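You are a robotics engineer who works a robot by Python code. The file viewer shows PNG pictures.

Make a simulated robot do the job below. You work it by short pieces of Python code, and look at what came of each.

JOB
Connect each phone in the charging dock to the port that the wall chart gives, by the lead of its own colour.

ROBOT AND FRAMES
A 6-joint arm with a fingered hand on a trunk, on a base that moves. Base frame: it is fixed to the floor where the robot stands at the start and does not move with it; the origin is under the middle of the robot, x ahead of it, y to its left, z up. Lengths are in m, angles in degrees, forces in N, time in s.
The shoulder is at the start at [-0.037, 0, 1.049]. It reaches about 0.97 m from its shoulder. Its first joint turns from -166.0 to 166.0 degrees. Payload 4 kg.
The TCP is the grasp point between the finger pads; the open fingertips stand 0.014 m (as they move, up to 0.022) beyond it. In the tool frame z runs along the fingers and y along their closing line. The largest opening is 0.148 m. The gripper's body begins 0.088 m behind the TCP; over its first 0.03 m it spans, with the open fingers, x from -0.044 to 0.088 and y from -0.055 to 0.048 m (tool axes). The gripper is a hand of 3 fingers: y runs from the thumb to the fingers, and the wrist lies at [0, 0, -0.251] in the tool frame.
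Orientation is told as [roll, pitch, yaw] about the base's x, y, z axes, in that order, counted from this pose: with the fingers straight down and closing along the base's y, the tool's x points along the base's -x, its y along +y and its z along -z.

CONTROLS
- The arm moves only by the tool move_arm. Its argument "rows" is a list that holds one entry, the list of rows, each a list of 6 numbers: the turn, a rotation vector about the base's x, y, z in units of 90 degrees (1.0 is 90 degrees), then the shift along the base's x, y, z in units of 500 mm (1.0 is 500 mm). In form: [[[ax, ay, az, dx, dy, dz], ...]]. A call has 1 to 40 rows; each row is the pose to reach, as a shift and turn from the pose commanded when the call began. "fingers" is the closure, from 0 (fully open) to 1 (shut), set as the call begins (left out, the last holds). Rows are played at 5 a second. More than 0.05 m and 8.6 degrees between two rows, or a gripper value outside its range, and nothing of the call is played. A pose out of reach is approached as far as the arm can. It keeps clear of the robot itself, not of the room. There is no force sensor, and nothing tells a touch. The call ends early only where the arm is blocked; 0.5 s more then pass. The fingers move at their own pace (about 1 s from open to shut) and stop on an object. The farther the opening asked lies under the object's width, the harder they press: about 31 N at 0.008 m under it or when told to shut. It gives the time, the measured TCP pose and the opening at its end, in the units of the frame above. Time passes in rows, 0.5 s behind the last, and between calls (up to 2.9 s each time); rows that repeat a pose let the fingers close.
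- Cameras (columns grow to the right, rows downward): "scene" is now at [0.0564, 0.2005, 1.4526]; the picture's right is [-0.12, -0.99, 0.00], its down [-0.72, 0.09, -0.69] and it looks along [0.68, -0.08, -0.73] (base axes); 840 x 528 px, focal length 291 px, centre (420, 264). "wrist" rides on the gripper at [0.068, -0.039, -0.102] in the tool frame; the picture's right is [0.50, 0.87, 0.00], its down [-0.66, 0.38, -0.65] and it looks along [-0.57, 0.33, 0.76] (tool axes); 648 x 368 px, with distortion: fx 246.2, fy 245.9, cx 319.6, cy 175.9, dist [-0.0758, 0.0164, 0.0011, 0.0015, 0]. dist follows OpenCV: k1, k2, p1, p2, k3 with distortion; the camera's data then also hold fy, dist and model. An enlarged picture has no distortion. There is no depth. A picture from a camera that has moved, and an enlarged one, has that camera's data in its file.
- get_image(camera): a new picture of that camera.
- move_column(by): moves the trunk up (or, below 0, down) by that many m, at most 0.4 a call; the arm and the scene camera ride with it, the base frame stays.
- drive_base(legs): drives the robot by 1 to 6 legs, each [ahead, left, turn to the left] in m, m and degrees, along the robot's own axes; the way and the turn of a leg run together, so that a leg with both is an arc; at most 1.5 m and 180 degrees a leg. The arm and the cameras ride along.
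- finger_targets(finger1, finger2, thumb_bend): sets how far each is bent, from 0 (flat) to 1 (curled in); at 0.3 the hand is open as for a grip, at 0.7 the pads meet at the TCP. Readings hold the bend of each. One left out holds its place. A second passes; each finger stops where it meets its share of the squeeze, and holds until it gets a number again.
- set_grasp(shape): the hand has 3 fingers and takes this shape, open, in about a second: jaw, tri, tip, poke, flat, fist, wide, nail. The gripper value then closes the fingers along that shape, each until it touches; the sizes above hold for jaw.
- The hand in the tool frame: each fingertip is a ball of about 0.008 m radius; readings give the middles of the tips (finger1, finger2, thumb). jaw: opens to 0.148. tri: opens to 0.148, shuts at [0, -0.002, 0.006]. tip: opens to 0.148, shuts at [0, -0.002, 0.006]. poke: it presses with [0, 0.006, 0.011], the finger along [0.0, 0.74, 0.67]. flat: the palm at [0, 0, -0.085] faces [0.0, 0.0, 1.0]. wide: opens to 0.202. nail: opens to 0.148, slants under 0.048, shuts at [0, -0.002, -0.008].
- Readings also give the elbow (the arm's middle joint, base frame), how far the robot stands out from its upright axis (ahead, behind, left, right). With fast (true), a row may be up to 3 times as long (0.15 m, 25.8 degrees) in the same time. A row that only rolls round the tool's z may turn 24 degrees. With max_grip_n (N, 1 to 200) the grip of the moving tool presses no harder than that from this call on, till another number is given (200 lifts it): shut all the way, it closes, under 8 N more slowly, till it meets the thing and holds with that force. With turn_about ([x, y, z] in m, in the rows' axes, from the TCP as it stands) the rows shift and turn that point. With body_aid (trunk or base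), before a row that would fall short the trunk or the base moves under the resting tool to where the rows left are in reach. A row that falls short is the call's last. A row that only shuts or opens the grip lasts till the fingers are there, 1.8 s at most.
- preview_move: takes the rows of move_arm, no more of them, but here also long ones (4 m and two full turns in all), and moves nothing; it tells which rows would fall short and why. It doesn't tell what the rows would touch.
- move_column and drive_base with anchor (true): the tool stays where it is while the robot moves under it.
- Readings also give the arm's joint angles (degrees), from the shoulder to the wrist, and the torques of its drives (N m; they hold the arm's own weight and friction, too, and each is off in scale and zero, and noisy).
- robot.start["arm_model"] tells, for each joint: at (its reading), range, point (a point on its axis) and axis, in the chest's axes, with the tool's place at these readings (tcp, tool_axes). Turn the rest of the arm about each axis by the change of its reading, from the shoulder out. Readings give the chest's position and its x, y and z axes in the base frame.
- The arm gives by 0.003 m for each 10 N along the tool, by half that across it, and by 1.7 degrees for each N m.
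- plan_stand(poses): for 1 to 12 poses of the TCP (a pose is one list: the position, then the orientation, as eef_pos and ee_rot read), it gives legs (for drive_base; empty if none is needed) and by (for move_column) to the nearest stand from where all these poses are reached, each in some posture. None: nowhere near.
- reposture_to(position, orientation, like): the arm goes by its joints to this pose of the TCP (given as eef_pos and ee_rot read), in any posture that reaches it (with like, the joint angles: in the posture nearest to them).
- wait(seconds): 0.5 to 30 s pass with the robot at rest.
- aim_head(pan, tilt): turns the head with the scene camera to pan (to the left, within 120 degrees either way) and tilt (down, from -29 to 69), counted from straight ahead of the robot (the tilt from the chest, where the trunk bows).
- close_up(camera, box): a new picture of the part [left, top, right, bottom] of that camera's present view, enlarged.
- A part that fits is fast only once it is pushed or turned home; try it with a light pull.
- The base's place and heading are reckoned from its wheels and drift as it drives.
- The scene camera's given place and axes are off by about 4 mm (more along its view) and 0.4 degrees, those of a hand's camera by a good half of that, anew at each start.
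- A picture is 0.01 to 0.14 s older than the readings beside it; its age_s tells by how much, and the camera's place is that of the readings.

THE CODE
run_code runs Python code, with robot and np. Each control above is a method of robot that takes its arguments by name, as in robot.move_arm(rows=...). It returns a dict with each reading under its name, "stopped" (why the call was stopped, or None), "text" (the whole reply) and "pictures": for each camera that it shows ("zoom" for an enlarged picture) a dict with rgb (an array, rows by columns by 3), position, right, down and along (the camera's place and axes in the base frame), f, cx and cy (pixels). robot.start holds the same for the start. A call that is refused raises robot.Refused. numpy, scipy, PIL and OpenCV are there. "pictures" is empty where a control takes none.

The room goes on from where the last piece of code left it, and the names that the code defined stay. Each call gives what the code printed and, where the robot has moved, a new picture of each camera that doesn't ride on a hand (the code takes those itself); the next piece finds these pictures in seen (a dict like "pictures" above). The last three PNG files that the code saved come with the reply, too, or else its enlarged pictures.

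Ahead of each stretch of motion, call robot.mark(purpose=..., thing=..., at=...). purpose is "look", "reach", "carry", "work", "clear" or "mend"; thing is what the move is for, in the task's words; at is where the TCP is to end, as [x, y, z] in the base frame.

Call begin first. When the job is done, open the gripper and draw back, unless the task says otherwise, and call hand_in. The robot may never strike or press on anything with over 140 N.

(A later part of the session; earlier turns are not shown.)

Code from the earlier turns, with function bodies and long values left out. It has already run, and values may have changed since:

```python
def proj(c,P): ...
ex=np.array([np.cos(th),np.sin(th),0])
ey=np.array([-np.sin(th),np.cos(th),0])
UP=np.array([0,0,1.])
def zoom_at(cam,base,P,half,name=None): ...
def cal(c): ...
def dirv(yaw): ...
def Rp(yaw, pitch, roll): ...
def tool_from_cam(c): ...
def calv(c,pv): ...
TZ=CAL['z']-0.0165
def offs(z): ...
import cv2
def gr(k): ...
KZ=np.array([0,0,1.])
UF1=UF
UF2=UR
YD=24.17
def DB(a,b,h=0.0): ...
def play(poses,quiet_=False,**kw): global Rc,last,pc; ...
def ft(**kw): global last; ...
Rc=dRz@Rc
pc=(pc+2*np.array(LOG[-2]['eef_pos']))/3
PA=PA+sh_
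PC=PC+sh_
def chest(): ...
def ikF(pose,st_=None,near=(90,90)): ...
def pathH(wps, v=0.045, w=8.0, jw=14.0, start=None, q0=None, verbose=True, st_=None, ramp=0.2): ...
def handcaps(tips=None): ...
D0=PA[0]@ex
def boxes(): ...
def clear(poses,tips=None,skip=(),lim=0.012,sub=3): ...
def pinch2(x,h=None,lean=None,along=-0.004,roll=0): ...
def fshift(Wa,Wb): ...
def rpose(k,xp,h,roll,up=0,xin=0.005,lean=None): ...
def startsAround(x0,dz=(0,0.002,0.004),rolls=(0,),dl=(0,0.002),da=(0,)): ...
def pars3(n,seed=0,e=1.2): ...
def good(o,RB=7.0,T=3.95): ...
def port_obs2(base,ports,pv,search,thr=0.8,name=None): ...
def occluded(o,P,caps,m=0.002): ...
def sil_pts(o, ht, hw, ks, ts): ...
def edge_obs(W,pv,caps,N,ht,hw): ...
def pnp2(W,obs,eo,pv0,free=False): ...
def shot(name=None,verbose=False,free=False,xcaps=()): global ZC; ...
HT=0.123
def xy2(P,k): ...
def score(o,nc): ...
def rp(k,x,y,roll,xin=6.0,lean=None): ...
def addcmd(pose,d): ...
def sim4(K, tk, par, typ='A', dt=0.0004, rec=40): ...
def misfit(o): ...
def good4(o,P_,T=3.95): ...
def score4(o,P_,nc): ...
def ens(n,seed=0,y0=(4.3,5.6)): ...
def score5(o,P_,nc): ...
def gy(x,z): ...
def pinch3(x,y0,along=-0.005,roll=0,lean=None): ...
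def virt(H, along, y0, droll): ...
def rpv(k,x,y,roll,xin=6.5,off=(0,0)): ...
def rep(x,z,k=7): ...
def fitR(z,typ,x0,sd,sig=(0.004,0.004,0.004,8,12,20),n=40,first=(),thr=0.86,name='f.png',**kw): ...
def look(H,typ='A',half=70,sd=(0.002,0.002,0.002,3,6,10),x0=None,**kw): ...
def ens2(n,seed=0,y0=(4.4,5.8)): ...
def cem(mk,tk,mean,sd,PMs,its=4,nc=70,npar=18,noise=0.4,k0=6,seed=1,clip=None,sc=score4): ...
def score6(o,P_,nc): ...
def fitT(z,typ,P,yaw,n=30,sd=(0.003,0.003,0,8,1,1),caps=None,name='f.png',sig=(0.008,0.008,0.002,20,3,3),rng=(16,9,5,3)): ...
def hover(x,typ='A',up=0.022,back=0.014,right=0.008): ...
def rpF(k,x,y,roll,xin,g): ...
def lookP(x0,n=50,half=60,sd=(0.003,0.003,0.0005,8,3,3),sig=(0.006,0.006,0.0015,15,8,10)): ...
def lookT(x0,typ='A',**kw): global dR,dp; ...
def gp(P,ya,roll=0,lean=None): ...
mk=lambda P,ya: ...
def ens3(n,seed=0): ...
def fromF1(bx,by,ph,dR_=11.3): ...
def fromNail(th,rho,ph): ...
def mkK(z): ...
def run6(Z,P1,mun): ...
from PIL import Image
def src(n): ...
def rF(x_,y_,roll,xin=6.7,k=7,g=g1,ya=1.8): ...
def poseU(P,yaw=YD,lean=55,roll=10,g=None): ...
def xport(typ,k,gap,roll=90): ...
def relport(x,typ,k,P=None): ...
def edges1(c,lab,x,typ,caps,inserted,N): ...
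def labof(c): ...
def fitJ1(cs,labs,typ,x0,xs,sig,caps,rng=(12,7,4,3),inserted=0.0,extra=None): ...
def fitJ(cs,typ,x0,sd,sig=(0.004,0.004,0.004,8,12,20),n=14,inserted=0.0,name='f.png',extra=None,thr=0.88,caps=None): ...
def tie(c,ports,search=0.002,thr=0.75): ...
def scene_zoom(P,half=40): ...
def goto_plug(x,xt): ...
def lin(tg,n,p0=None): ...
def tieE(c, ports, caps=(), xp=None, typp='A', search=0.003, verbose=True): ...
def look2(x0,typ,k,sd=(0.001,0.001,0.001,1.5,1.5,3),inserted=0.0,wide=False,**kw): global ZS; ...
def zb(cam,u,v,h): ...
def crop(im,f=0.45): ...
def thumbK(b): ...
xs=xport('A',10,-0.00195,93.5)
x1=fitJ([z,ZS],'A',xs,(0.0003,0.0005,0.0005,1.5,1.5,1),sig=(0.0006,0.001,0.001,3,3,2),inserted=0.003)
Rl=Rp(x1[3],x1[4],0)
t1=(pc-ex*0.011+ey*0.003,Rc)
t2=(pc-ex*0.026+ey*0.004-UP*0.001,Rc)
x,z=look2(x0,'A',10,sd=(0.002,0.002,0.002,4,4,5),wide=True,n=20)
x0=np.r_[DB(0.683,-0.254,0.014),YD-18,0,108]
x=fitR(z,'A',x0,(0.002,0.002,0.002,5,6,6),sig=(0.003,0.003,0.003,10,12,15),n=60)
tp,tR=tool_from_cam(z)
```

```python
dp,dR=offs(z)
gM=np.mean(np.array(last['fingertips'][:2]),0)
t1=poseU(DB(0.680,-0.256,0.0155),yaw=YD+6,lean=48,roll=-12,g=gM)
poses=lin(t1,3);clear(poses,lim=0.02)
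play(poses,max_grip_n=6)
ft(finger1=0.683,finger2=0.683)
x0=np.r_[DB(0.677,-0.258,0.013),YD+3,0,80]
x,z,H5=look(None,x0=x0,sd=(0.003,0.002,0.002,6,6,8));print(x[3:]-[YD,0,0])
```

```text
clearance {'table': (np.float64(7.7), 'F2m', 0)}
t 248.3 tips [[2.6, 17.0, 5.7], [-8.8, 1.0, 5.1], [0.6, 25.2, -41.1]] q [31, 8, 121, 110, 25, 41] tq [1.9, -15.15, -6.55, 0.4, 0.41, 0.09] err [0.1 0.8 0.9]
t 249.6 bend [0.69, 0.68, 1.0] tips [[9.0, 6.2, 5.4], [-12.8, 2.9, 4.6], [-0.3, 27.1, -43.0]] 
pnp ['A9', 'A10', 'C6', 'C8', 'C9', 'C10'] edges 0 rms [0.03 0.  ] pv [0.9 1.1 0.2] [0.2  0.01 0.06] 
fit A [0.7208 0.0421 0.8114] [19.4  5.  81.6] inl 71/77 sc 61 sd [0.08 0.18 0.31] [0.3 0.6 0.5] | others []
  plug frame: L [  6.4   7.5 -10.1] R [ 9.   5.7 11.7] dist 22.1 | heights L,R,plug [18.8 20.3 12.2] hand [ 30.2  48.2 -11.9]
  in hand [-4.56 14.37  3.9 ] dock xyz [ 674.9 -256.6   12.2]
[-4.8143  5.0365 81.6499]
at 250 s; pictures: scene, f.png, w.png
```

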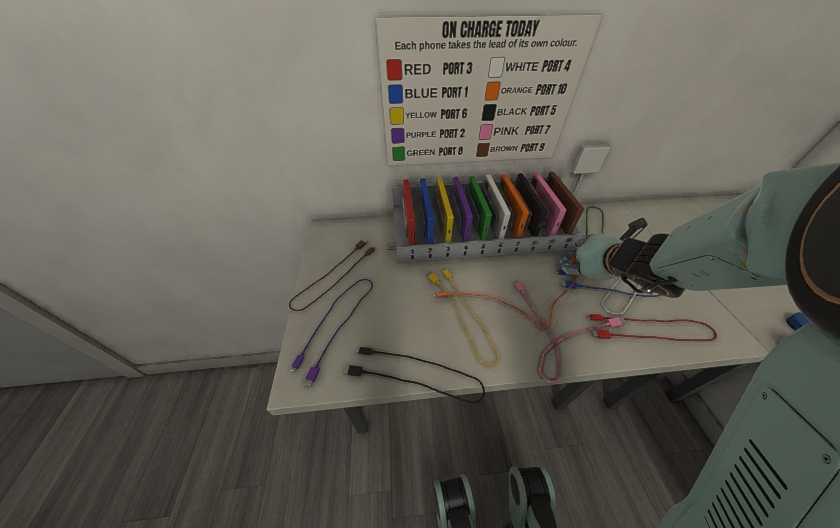

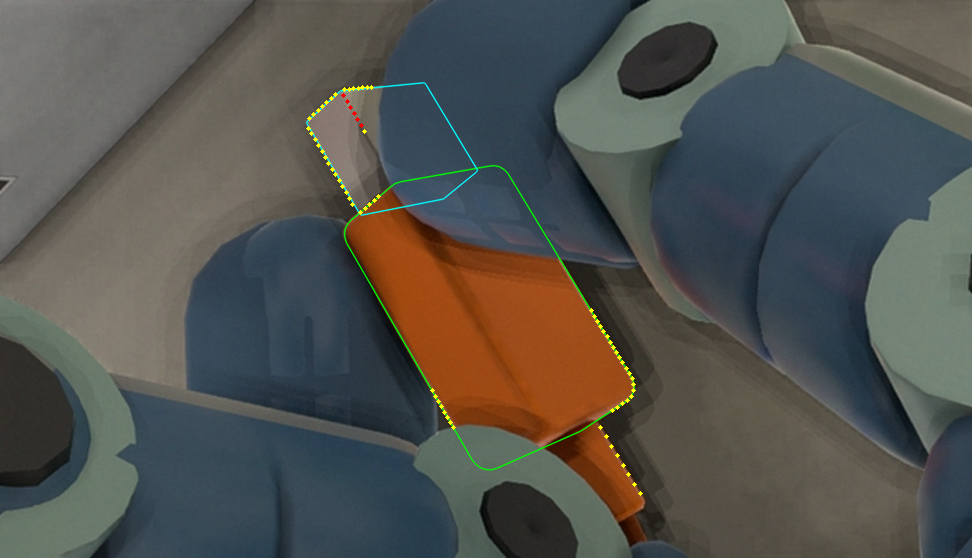

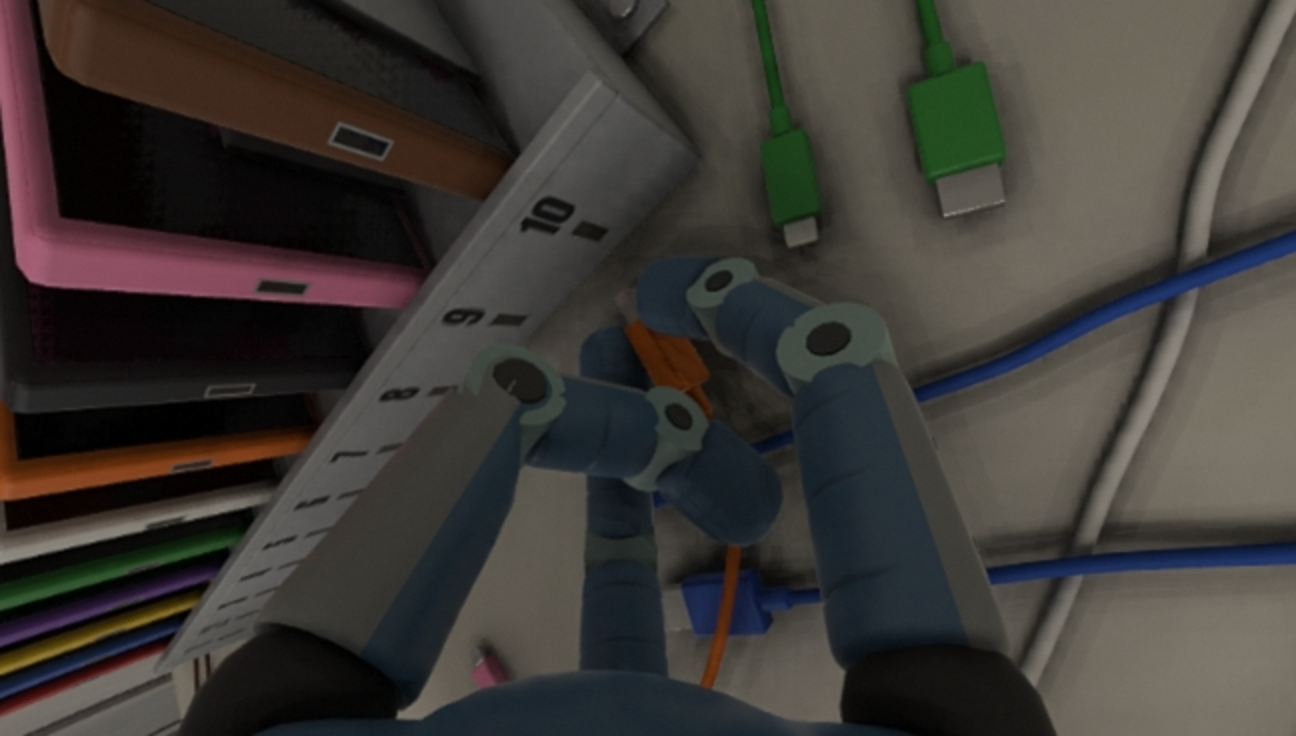

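```python
dp,dR=offs(z)
gM=np.mean(np.array(last['fingertips'][:2]),0)
t1=poseU(DB(0.675,-0.256,0.0098),yaw=YD-2,lean=50,roll=-4,g=gM)
poses=lin(t1,4);clear(poses,lim=0.02);print(ikF(t1,chest()))
play(poses)
x0=np.r_[DB(0.668,-0.254,0.008),YD-12,0,88]
x,z,H5=look(None,x0=x0,sd=(0.002,0.002,0.0005,5,2,5));print(x[3:]-[YD,0,0])
def thumb_rel(x,z,bs=(1.0,0.95,0.92,0.9,0.88,0.86,0.84,0.82,0.8)):
    tp,tR=tool_from_cam(z);Rl=Rp(x[3],x[4],0)
    for b in bs: K=thumbK(b);print(b,'tip',np.round(Rl.T@(tp+tR@K[3]-x[:3])*1e3,1),'joint',np.round(Rl.T@(tp+tR@K[2]-x[:3])*1e3,1))
thumb_rel(x,z)
```

```text
clearance {'table': (np.float64(-0.2), 'F2d', 3)}
[ 30.6791   8.408  123.005  118.0473  25.5714  43.6786]
t 250.9 tips [[10.7, 5.4, 6.0], [-12.6, 2.8, 4.9], [-1.3, 26.2, -43.1]] q [31, 8, 123, 117, 26, 44] tq [2.41, -13.64, -4.02, -0.06, 0.15, 0.14] err [ 0.7  0.5 -0.7]
pnp ['A9', 'A10', 'C6', 'C8', 'C9', 'C10'] edges 0 rms [0.02 0.  ] pv [ 1.6  0.1 -0. ] [ 0.05 -0.    0.14] 
fit A [0.7143 0.0419 0.8063] [11.3 -0.4 89.5] inl 98/107 sc 78 sd [0.08 0.17 0.24] [0.3 0.4 0.4] | others []
  plug frame: L [  4.8   3.8 -10.6] R [ 8.5  2.6 12.6] dist 23.5 | heights L,R,plug [10.7  9.7  7.1] hand [22.2 49.8 -4.2]
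  in hand [-3.4  10.48  2.02] dock xyz [ 668.8 -254.2    7.1]
[-12.8507  -0.4341  89.5002]
1.0 tip [-41.1 -10.4  12.2] joint [-24.6  -6.1  27.1]
0.95 tip [-32.5  -9.    9.7] joint [-18.4  -4.9  27. ]
0.92 tip [-27.1  -8.    8.7] joint [-14.6  -4.2  27.3]
0.9 tip [-23.4  -7.3   8.3] joint [-12.1  -3.7  27.6]
0.88 tip [-19.7  -6.6   8.1] joint [-9.5 -3.2 28.1]
0.86 tip [-15.9  -5.9   8.1] joint [-7.  -2.6 28.7]
0.84 tip [-12.1  -5.2   8.2] joint [-4.4 -2.1 29.4]
0.82 tip [-8.3 -4.4  8.6] joint [-1.9 -1.5 30.2]
0.8 tip [-4.5 -3.6  9.2] joint [ 0.6 -1.  31.1]
at 251 s; pictures: scene, f.png, w.png
```

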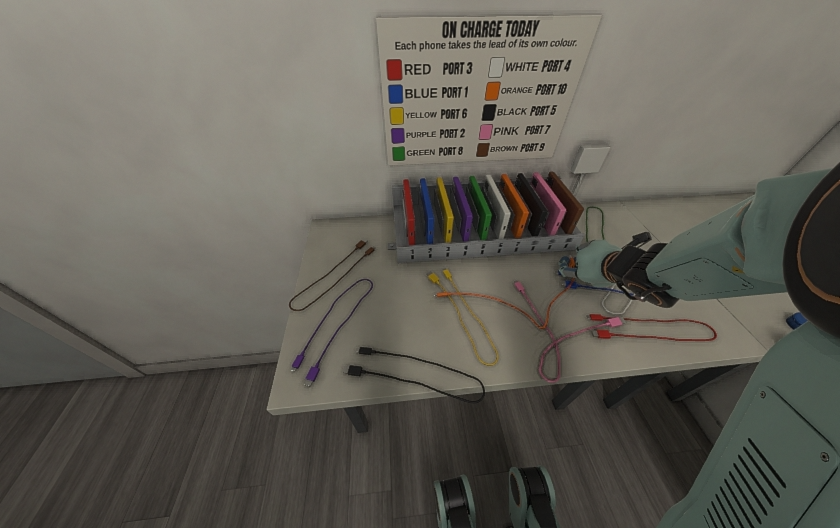

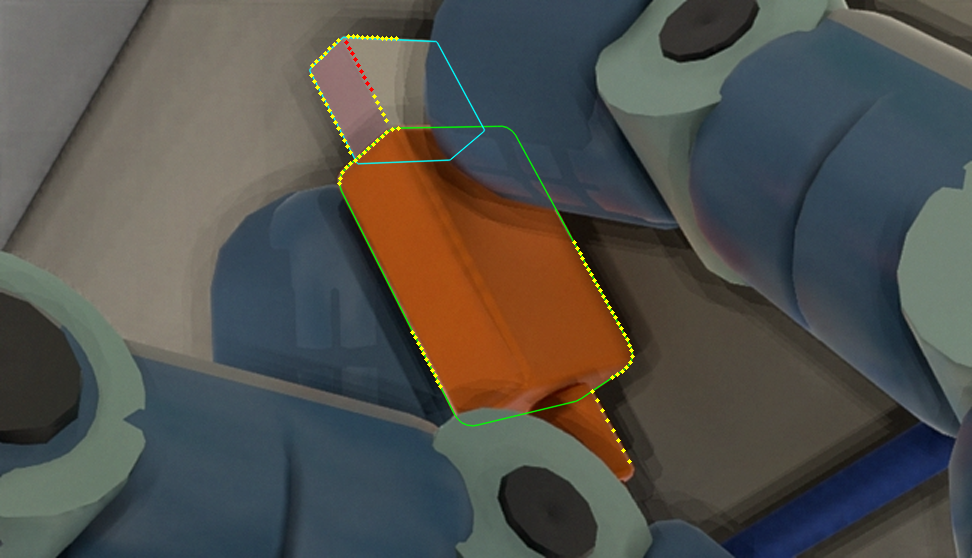

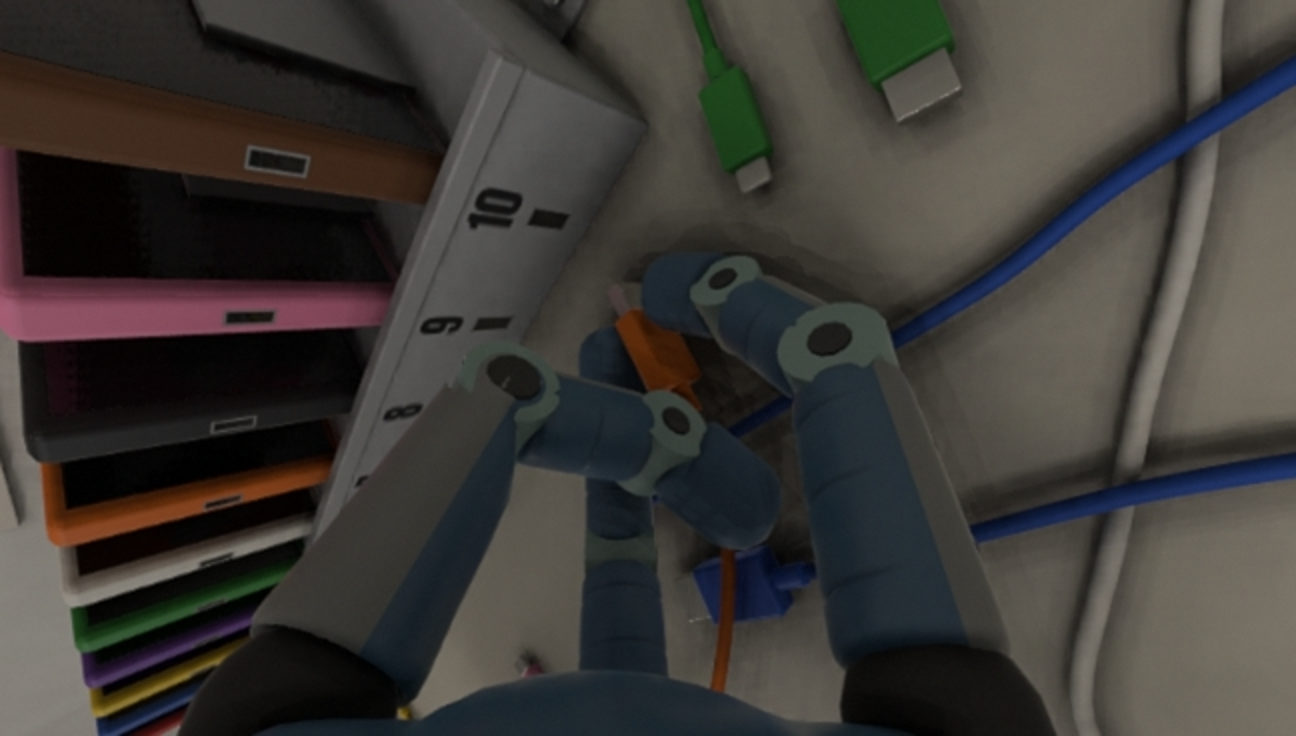

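```python
ft(thumb_bend=0.85)
x0=x.copy();x0[:3]+=dirv(x[3])*0.003
x,z,H5=look(None,x0=x0,sd=(0.002,0.002,0.0005,5,2,5));print(x[3:]-[YD,0,0])
tp,tR=tool_from_cam(z);print('thumb in plug frame',np.round(Rp(x[3],x[4],0).T@(tp+tR@np.array(last['fingertips'][2])-x[:3])*1e3,1),thumbK(0.85)[3])
```

```text
t 252.3 bend [0.68, 0.69, 0.87] tips [[10.7, 5.4, 6.0], [-12.6, 2.8, 4.9], [0.6, 18.0, -22.4]] 
pnp ['A10', 'C6', 'C8', 'C9', 'C10'] edges 0 rms [0.02 0.  ] pv [1.4 0.2 0.1] [ 0.09 -0.02  0.13] 
fit A [0.7148 0.043  0.8042] [13.1  1.6 89.1] inl 78/98 sc 51 sd [0.46 0.96 1.34] [0.4 1.  1. ] | others []
  plug frame: L [ 4.5  5.6 -9.2] R [ 7.3  4.2 14.1] dist 23.5 | heights L,R,plug [10.6  9.6  5. ] hand [22.2 49.6 -4.2]
  in hand [-4.57 11.27  4.03] dock xyz [ 669.7 -253.4    5. ]
[-11.0213   1.614   89.0642]
thumb in plug frame [-23.2  -8.1  13. ] [ 0.      0.0139 -0.0144]
at 253 s; pictures: scene, f.png, w.png
```

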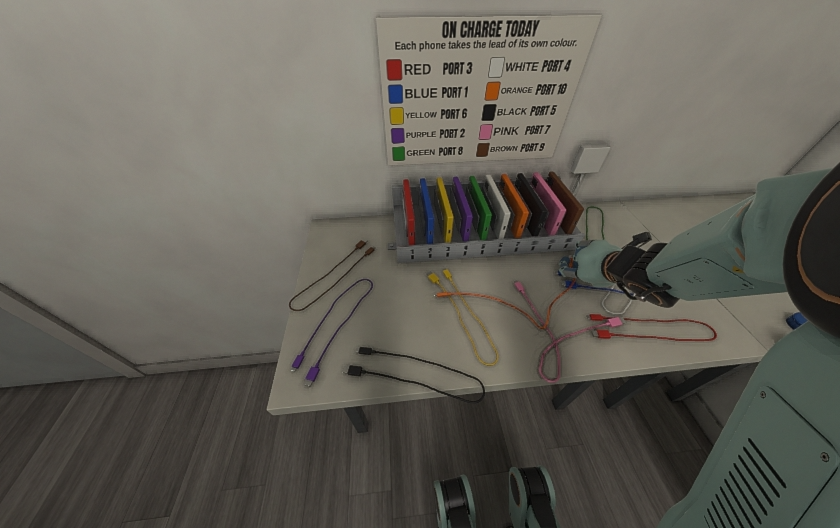

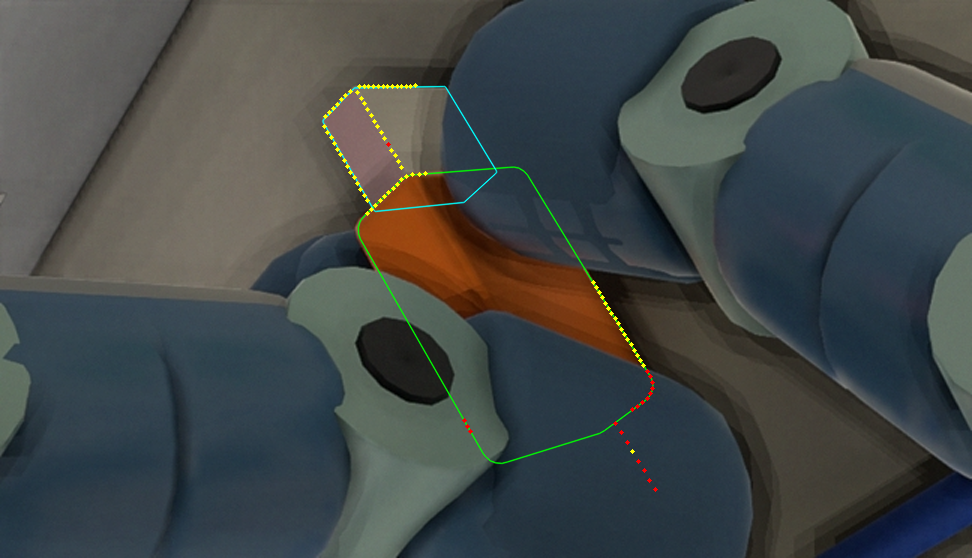

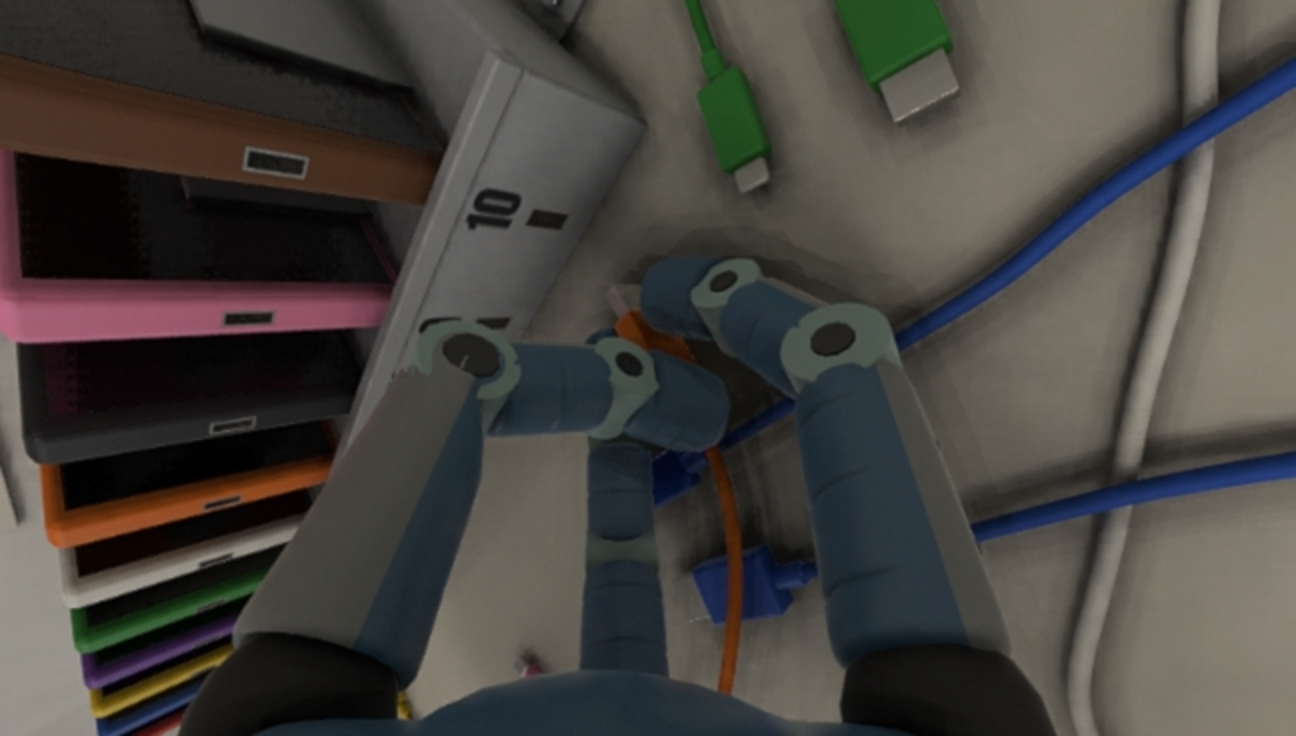

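```python
def thumbJ(tip):
    b=min(np.arange(0.6,1.06,0.005),key=lambda b:np.linalg.norm(thumbK(b)[3]-tip));K=thumbK(b);d=np.array(tip)-K[3]
    return K+np.outer([0,0.3,0.7,1],d)
def capsT(c,tips):
    tp,tR=tool_from_cam(c);caps=[];tips=np.array(tips)
    for u,F in((UF1,tips[0]),(UF2,tips[1])):
        r_=F@u;dF=F-(u*r_+KZ*0.006);I=lambda a:np.interp(r_,[0.008,0.0188,0.043,0.082],a)
        t=u*(r_+0.0008)+KZ*0.0058+dF;d_=u*I([0.025,0.0348,0.0557,0.0765])+KZ*I([-0.010,-0.0112,-0.0129,-0.0168])+dF*0.7;p=u*I([0.042,0.048,0.061,0.0646])+KZ*I([-0.039,-0.0413,-0.0465,-0.049])+dF*0.4
        caps+=[(t,d_,0.0104),(d_,p,0.012),(p,u*0.033-KZ*0.095,0.014)]
    K=thumbJ(tips[2]);caps+=[(K[3],K[2],0.0112),(K[2],K[1],0.0125),(K[1],K[0],0.014),(np.array([0,0,-0.128]),np.array([0,0,-0.251]),0.050)]
    return [(tp+tR@a,tp+tR@b,r) for a,b,r in caps]
def thumb_now(x,z):
    tp,tR=tool_from_cam(z);print('  thumb in plug frame',np.round(Rp(x[3],x[4],0).T@(tp+tR@np.array(last['fingertips'][2])-x[:3])*1e3,1))
ft(thumb_bend=0.79)
x0=np.r_[DB(0.6688,-0.2542,0.0078),YD-13,0,89];x0[:3]+=dirv(x0[3])*0.006
W,pv=shot(verbose=True);z=calv(zoom_at('wrist',calv(W,pv),x0[:3],70),pv);Image.fromarray(W['rgb']).resize((1296,736),Image.BICUBIC).save('w.png')
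x=fitJ([z,tieE(scene_zoom(PA[9]-ex*0.02),[('A',9,1),('A',10,1)])],'A',x0,(0.003,0.002,0.0003,5,1,4),sig=(0.005,0.004,0.001,10,4,10),n=40);thumb_now(x,z)
```

```text
t 253.4 bend [0.68, 0.69, 0.81] tips [[10.6, 4.9, 6.4], [-12.6, 2.8, 4.9], [0.3, 9.2, -12.4]] 
pnp ['A10', 'C6', 'C8', 'C9', 'C10'] edges 0 rms [0.03 0.  ] pv [1.5 0.2 0. ] [ 0.08 -0.03  0.12] 
   tieE n 72 (24 horiz) score 0.35 shift [0.26 0.23]
fitJ A [ 680.15 -257.5     7.17] [-24.6   3.6  90.1] inl ['62/75', '35/58'] sd [0.06 0.11 0.11] [0.4 0.5 0.5]
  plug frame: L [-9.   3.4 -9.7] R [-0.3  2.1 11.9] heights L,R [10.   9.2] hand [22.2 49.6 -4.3]
  thumb in plug frame [-19.7  -8.5  11.4]
at 253 s; pictures: scene, w.png, f.png
```

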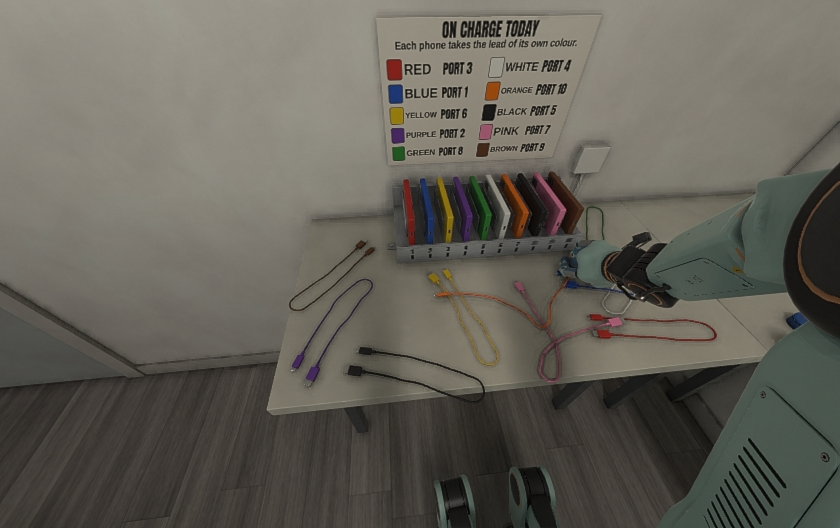

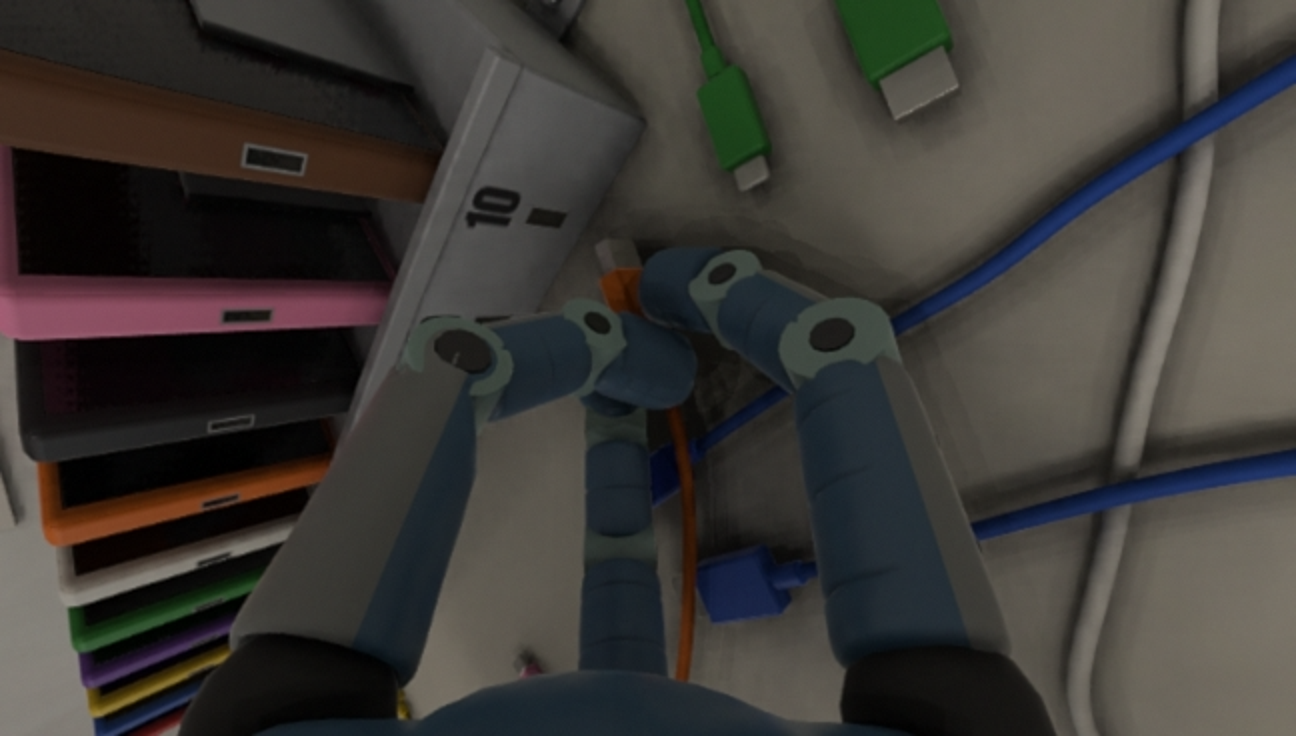

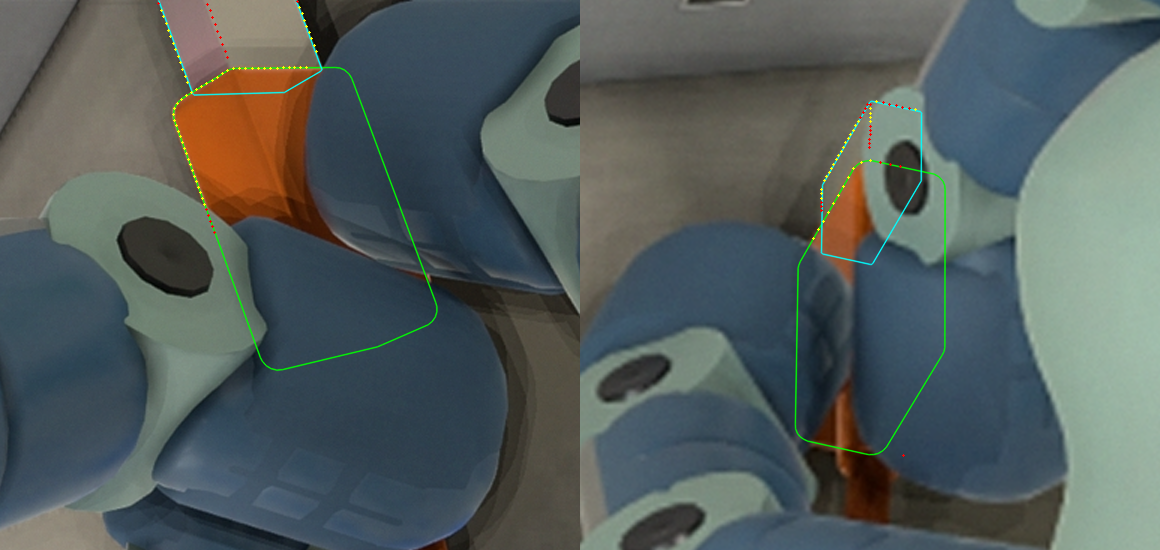

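```python
dp,dR=offs(z)
ft(finger1=0.693,finger2=0.693,thumb_bend=0.835)
gM=np.array([0,0.004,0.006])
t1=poseU(DB(D0-0.037,PA[9]@ey,0.0185),yaw=YD+4,lean=51,roll=-2,g=gM)
poses=lin(t1,4);clear(poses,lim=0.02);print(ikF(t1,chest()))
robot.mark(purpose='carry',thing='orange lead, dock plug to port 10',at=t1[0].tolist())
play(poses,max_grip_n=60)
x0=xport('A',10,0.012)
x,z=look2(x0,'A',10,sd=(0.002,0.002,0.002,4,5,5),n=60);thumb_now(x,z)
```

```text
t 254.3 bend [0.67, 0.69, 0.84] tips [[10.1, 6.0, 7.0], [-11.1, 2.5, 4.8], [0.1, 13.5, -18.3]] 
clearance {'table': (np.float64(1.2), 'F2d', 0)}
[ 34.3474   9.9424 119.9959 105.6642  33.2085  51.55  ]
t 255.4 tips [[9.0, 0.1, 4.8], [-6.8, 13.8, 7.3], [0.2, 15.0, -18.3]] q [34, 10, 120, 106, 33, 51] tq [2.76, -15.44, -6.51, 0.61, 0.47, 0.05] err [ 0.6 -0.1 -2.2]
   tieE n 72 (24 horiz) score 0.34 shift [0.23 0.24]
   tieE n 57 (21 horiz) score 0.38 shift [0.3  0.05]
fitJ A [ 684.28 -260.33   15.49] [ 12.  -12.2 108.9] inl ['19/72', '40/91'] sd [0.16 0.09 0.29] [0.6 0.7 2.3]
  plug frame: L [ -5.6 -10.2  -5.8] R [-4.   7.7  5.2] heights L,R [ 9.  21.8] hand [27.9 51.3 -1.9]
  tip rel port: ahead -13.79 left 2.90 up -5.29 | yaw 12.0 pitch -12.2 roll 108.9
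  thumb in plug frame [-29.8   5.4   2.6]
at 258 s; pictures: scene, w.png, f.png
```

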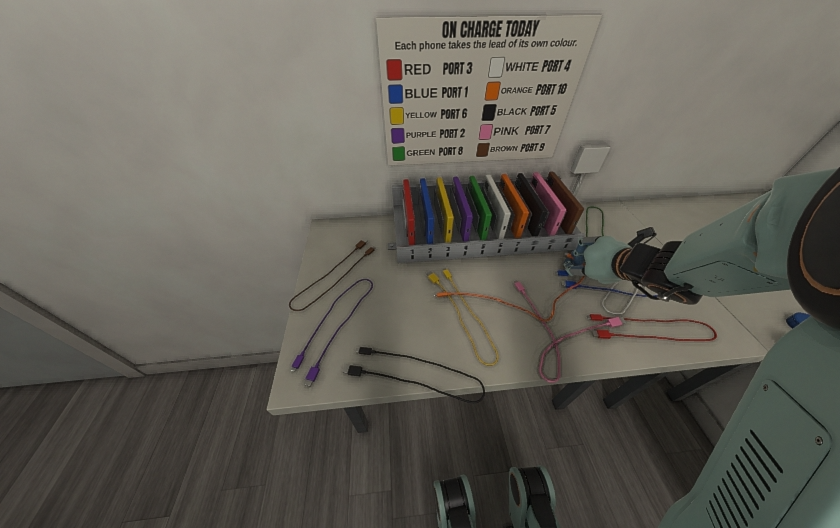

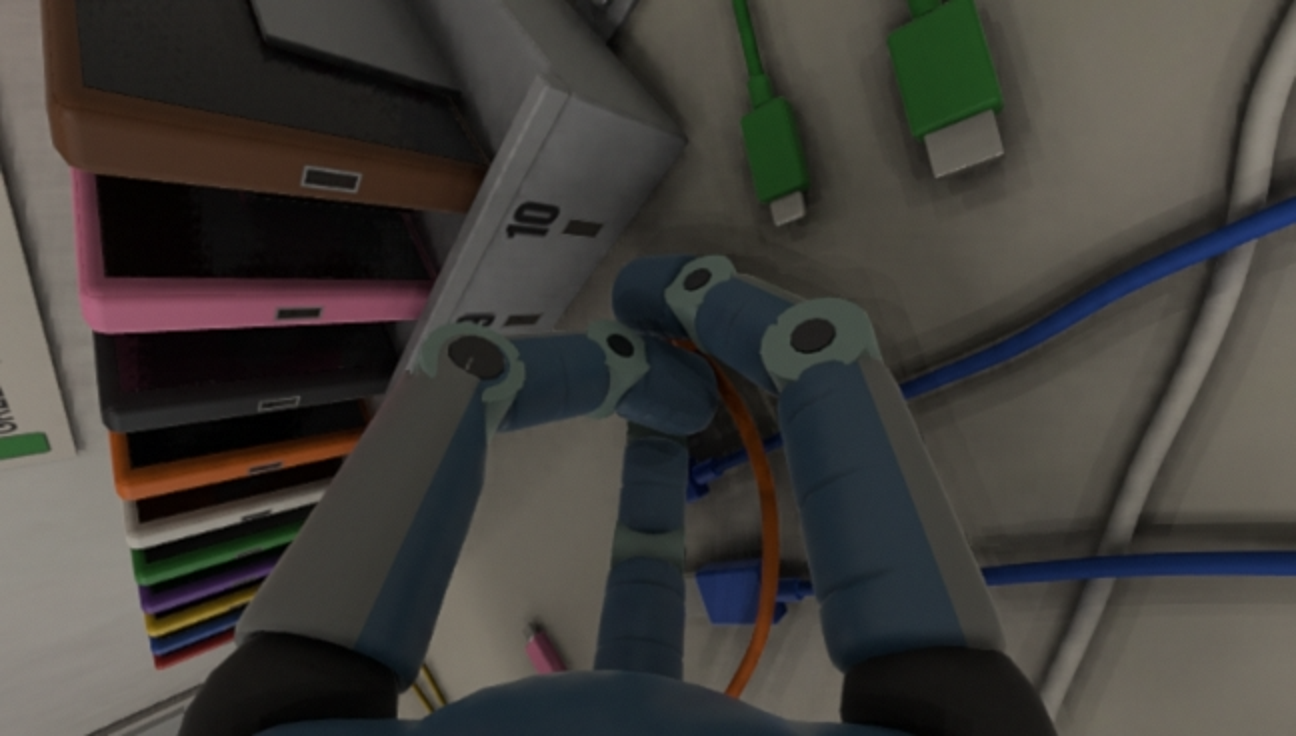

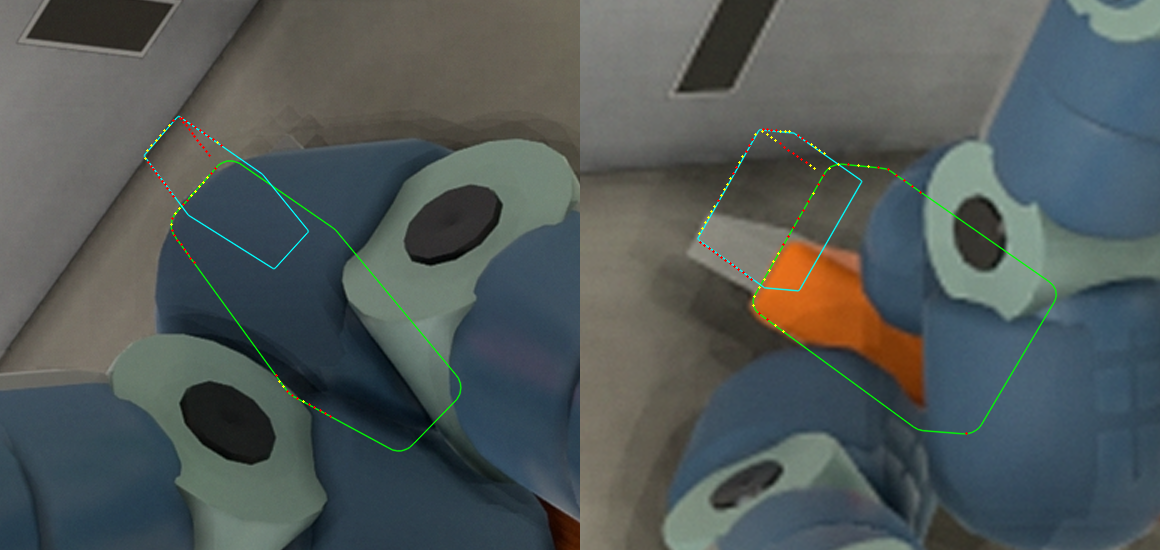

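```python
tp,tR=tool_from_cam(z);T=[tp+tR@np.array(t) for t in last['fingertips'][:2]];n_=(T[0]-T[1]);n_/=np.linalg.norm(n_)
ya=np.degrees(np.arctan2(n_[0],-n_[1]));ro=np.degrees(np.arccos(n_[2]));print(ya-YD,ro)
x0=np.r_[(T[0]+T[1])/2+dirv(ya)*0.003-UP*0.002,ya,0,ro]
x=fitJ([z,ZS],'A',x0,(0.003,0.003,0.003,7,10,8),sig=(0.006,0.006,0.006,15,20,15),n=120);thumb_now(x,z)
```

```text
26.937630747695394 52.68909850878167
fitJ A [ 676.88 -257.06   17.94] [ 17.3 -16.   27.5] inl ['7/31', '65/81'] sd [0.23 0.13 0.29] [0.9 0.8 0.9]
  plug frame: L [ 2.3 -0.3 -9.5] R [ 1.5 -9.   9.7] heights L,R [ 9.  21.8] hand [27.9 51.3 -1.9]
  thumb in plug frame [-22.7   2.6   0.1]
at 258 s; pictures: f.png
```

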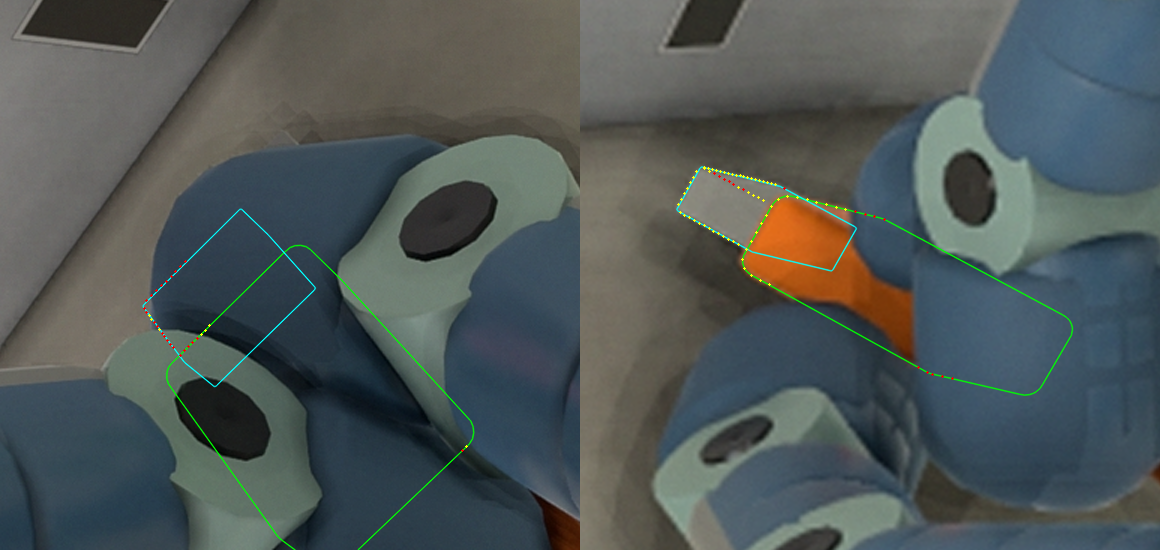

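```python
robot.mark(purpose='mend',thing='orange lead, dock plug (square the grip)',at=pc.tolist())
play([(pc-ex*0.001,Rc)],max_grip_n=6)
ft(finger1=0.683,finger2=0.683)
x0=xport('A',10,0.013);x0[2]-=0.002
x,z=look2(x0,'A',10,sd=(0.003,0.002,0.002,6,6,7),sig=(0.006,0.006,0.006,15,20,15),n=80);thumb_now(x,z)
```

```text
t 258.4 tips [[8.1, 1.3, 3.6], [-7.3, 15.3, 8.1], [-0.5, 13.2, -17.1]] q [34, 10, 120, 106, 34, 51] tq [2.55, -15.62, -5.72, 0.38, 0.35, 0.14] err [ 1.2 -0.5 -0.8]
t 259.5 bend [0.67, 0.66, 0.86] tips [[10.8, 8.1, 6.7], [-11.2, 6.9, 6.2], [-0.2, 14.8, -18.1]] 
   tieE n 72 (24 horiz) score 0.34 shift [0.23 0.24]
   tieE n 55 (19 horiz) score 0.39 shift [0.05 0.02]
fitJ A [ 680.5  -259.67   13.08] [-6.1 -4.7 88.6] inl ['25/112', '30/75'] sd [0.09 0.09 0.11] [0.4 0.5 0.9]
  plug frame: L [ -4.2   2.  -10.9] R [-0.8  1.3 10.8] heights L,R [15.2 14.7] hand [27.9 51.4 -1.9]
  tip rel port: ahead -16.86 left -2.70 up -5.10 | yaw -6.1 pitch -4.7 roll 88.6
  thumb in plug frame [-26.7  -3.6   9.3]
at 260 s; pictures: scene, w.png, f.png
```

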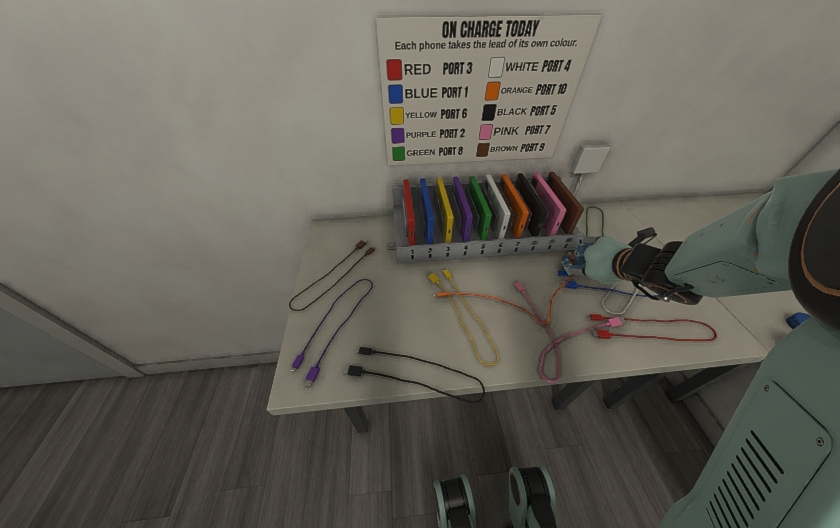

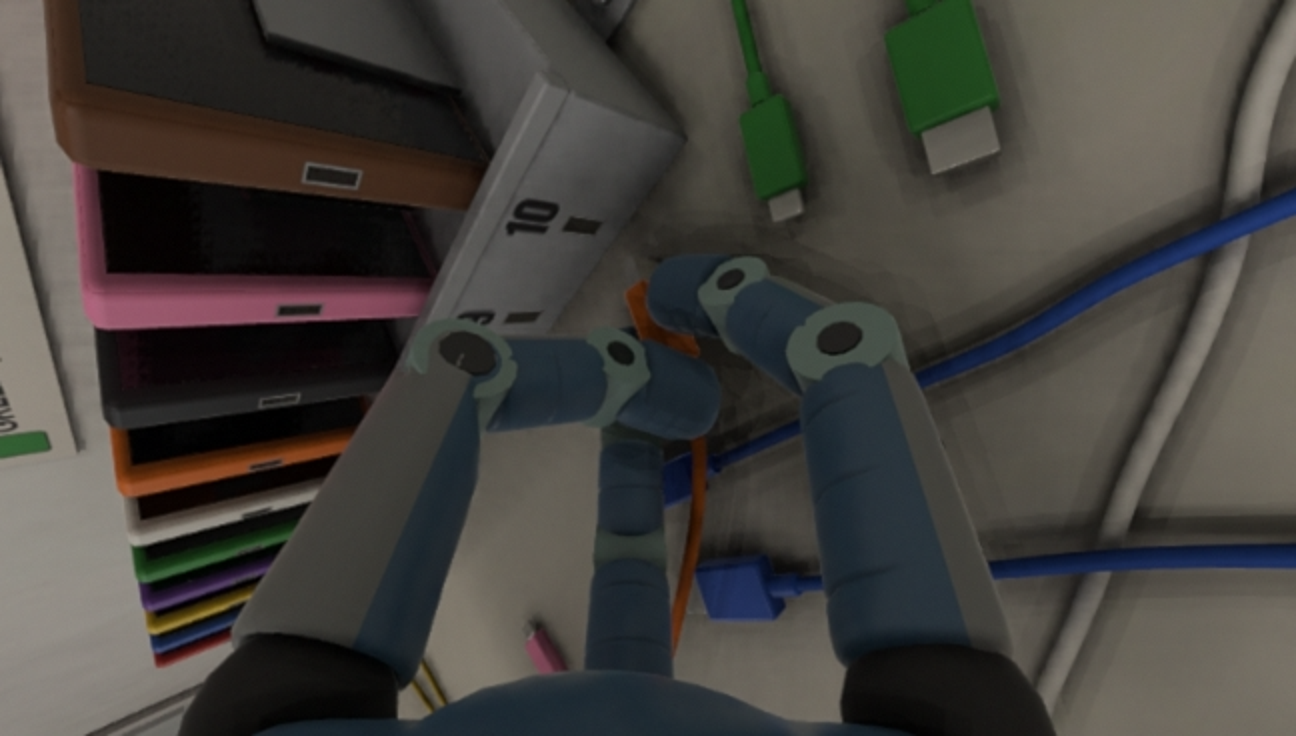

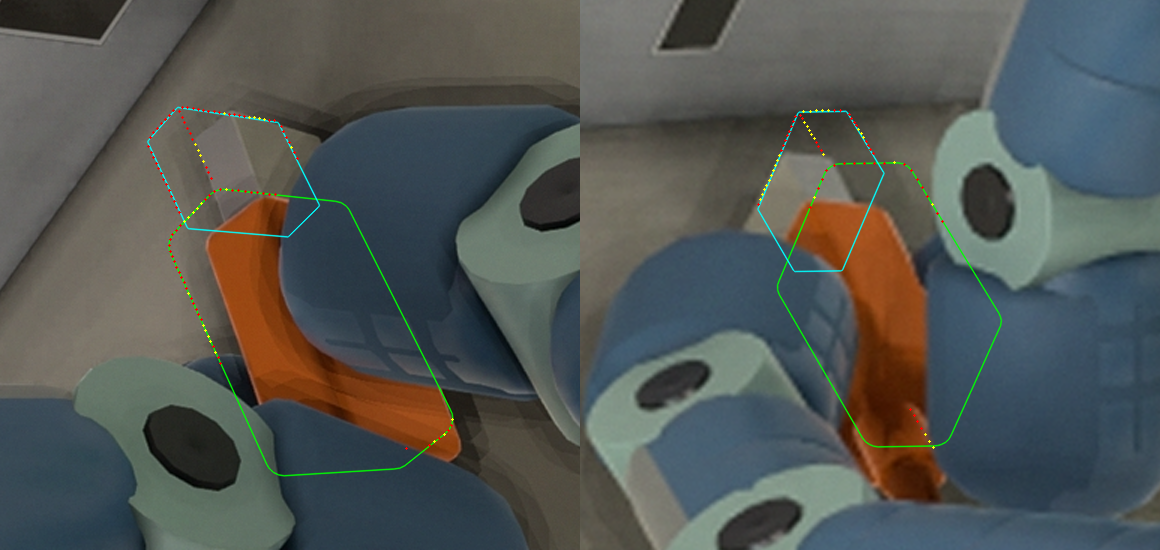

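```python
S=cal(robot.get_image(camera='scene')['pictures']['scene'])
COL={'red':1,'blue':2,'yellow':3,'purple':4,'green':5,'white':6,'orange':7,'black':8,'pink':9,'brown':10}
PORT={'red':3,'blue':1,'yellow':6,'purple':2,'green':8,'white':4,'orange':10,'black':5,'pink':7,'brown':9}
def Lab(im): return cv2.cvtColor(cv2.GaussianBlur(im.astype(np.float32)/255,(0,0),1.0),cv2.COLOR_RGB2Lab)
zz=cal(zoom_at('scene',S,DB(D0+0.03,-0.07,0.1),150));l=Lab(zz['rgb'])
for n,k in COL.items():
    u=proj(zz,DB(D0+0.04,PC[k-1]@ey,HT)).astype(int);v=l[u[1],u[0]];print(n,np.round(v),round(np.degrees(np.arctan2(v[2],v[1]))%360),round(np.hypot(v[1],v[2])/(v[0]+16),2))
l=Lab(z['rgb'])
for n,(u,v) in dict(finger=(400,150),finger2=(430,330),joint=(200,270),table=(520,40),dock=(120,40),plug=(265,190)).items(): q=l[v,u];print(n,np.round(q),round(np.degrees(np.arctan2(q[2],q[1]))%360),round(np.hypot(q[1],q[2])/(q[0]+16),2))
Image.fromarray(z['rgb']).save('z.png');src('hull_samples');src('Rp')
```

```text
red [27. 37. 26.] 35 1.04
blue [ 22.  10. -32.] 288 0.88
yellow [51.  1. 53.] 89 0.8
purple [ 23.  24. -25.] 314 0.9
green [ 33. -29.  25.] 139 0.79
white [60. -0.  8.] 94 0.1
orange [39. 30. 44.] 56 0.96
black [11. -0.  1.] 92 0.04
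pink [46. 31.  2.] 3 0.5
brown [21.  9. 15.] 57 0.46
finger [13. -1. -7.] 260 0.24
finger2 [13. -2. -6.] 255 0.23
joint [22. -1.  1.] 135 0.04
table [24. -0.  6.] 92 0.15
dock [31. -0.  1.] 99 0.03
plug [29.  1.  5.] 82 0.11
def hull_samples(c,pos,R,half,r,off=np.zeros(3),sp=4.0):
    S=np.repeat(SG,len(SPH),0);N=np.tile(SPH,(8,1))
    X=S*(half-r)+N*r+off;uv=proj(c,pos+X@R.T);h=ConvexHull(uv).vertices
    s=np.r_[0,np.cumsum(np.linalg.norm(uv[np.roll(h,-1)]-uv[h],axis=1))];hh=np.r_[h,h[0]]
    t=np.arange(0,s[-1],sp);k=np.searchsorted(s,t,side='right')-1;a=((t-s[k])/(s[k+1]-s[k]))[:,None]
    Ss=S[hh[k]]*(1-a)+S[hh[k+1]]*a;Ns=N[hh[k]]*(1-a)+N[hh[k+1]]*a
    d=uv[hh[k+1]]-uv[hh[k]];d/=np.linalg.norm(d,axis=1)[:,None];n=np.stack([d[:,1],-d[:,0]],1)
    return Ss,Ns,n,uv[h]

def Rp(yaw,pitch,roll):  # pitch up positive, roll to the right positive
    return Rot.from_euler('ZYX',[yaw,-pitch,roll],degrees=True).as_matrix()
at 260 s; pictures: z.png
```

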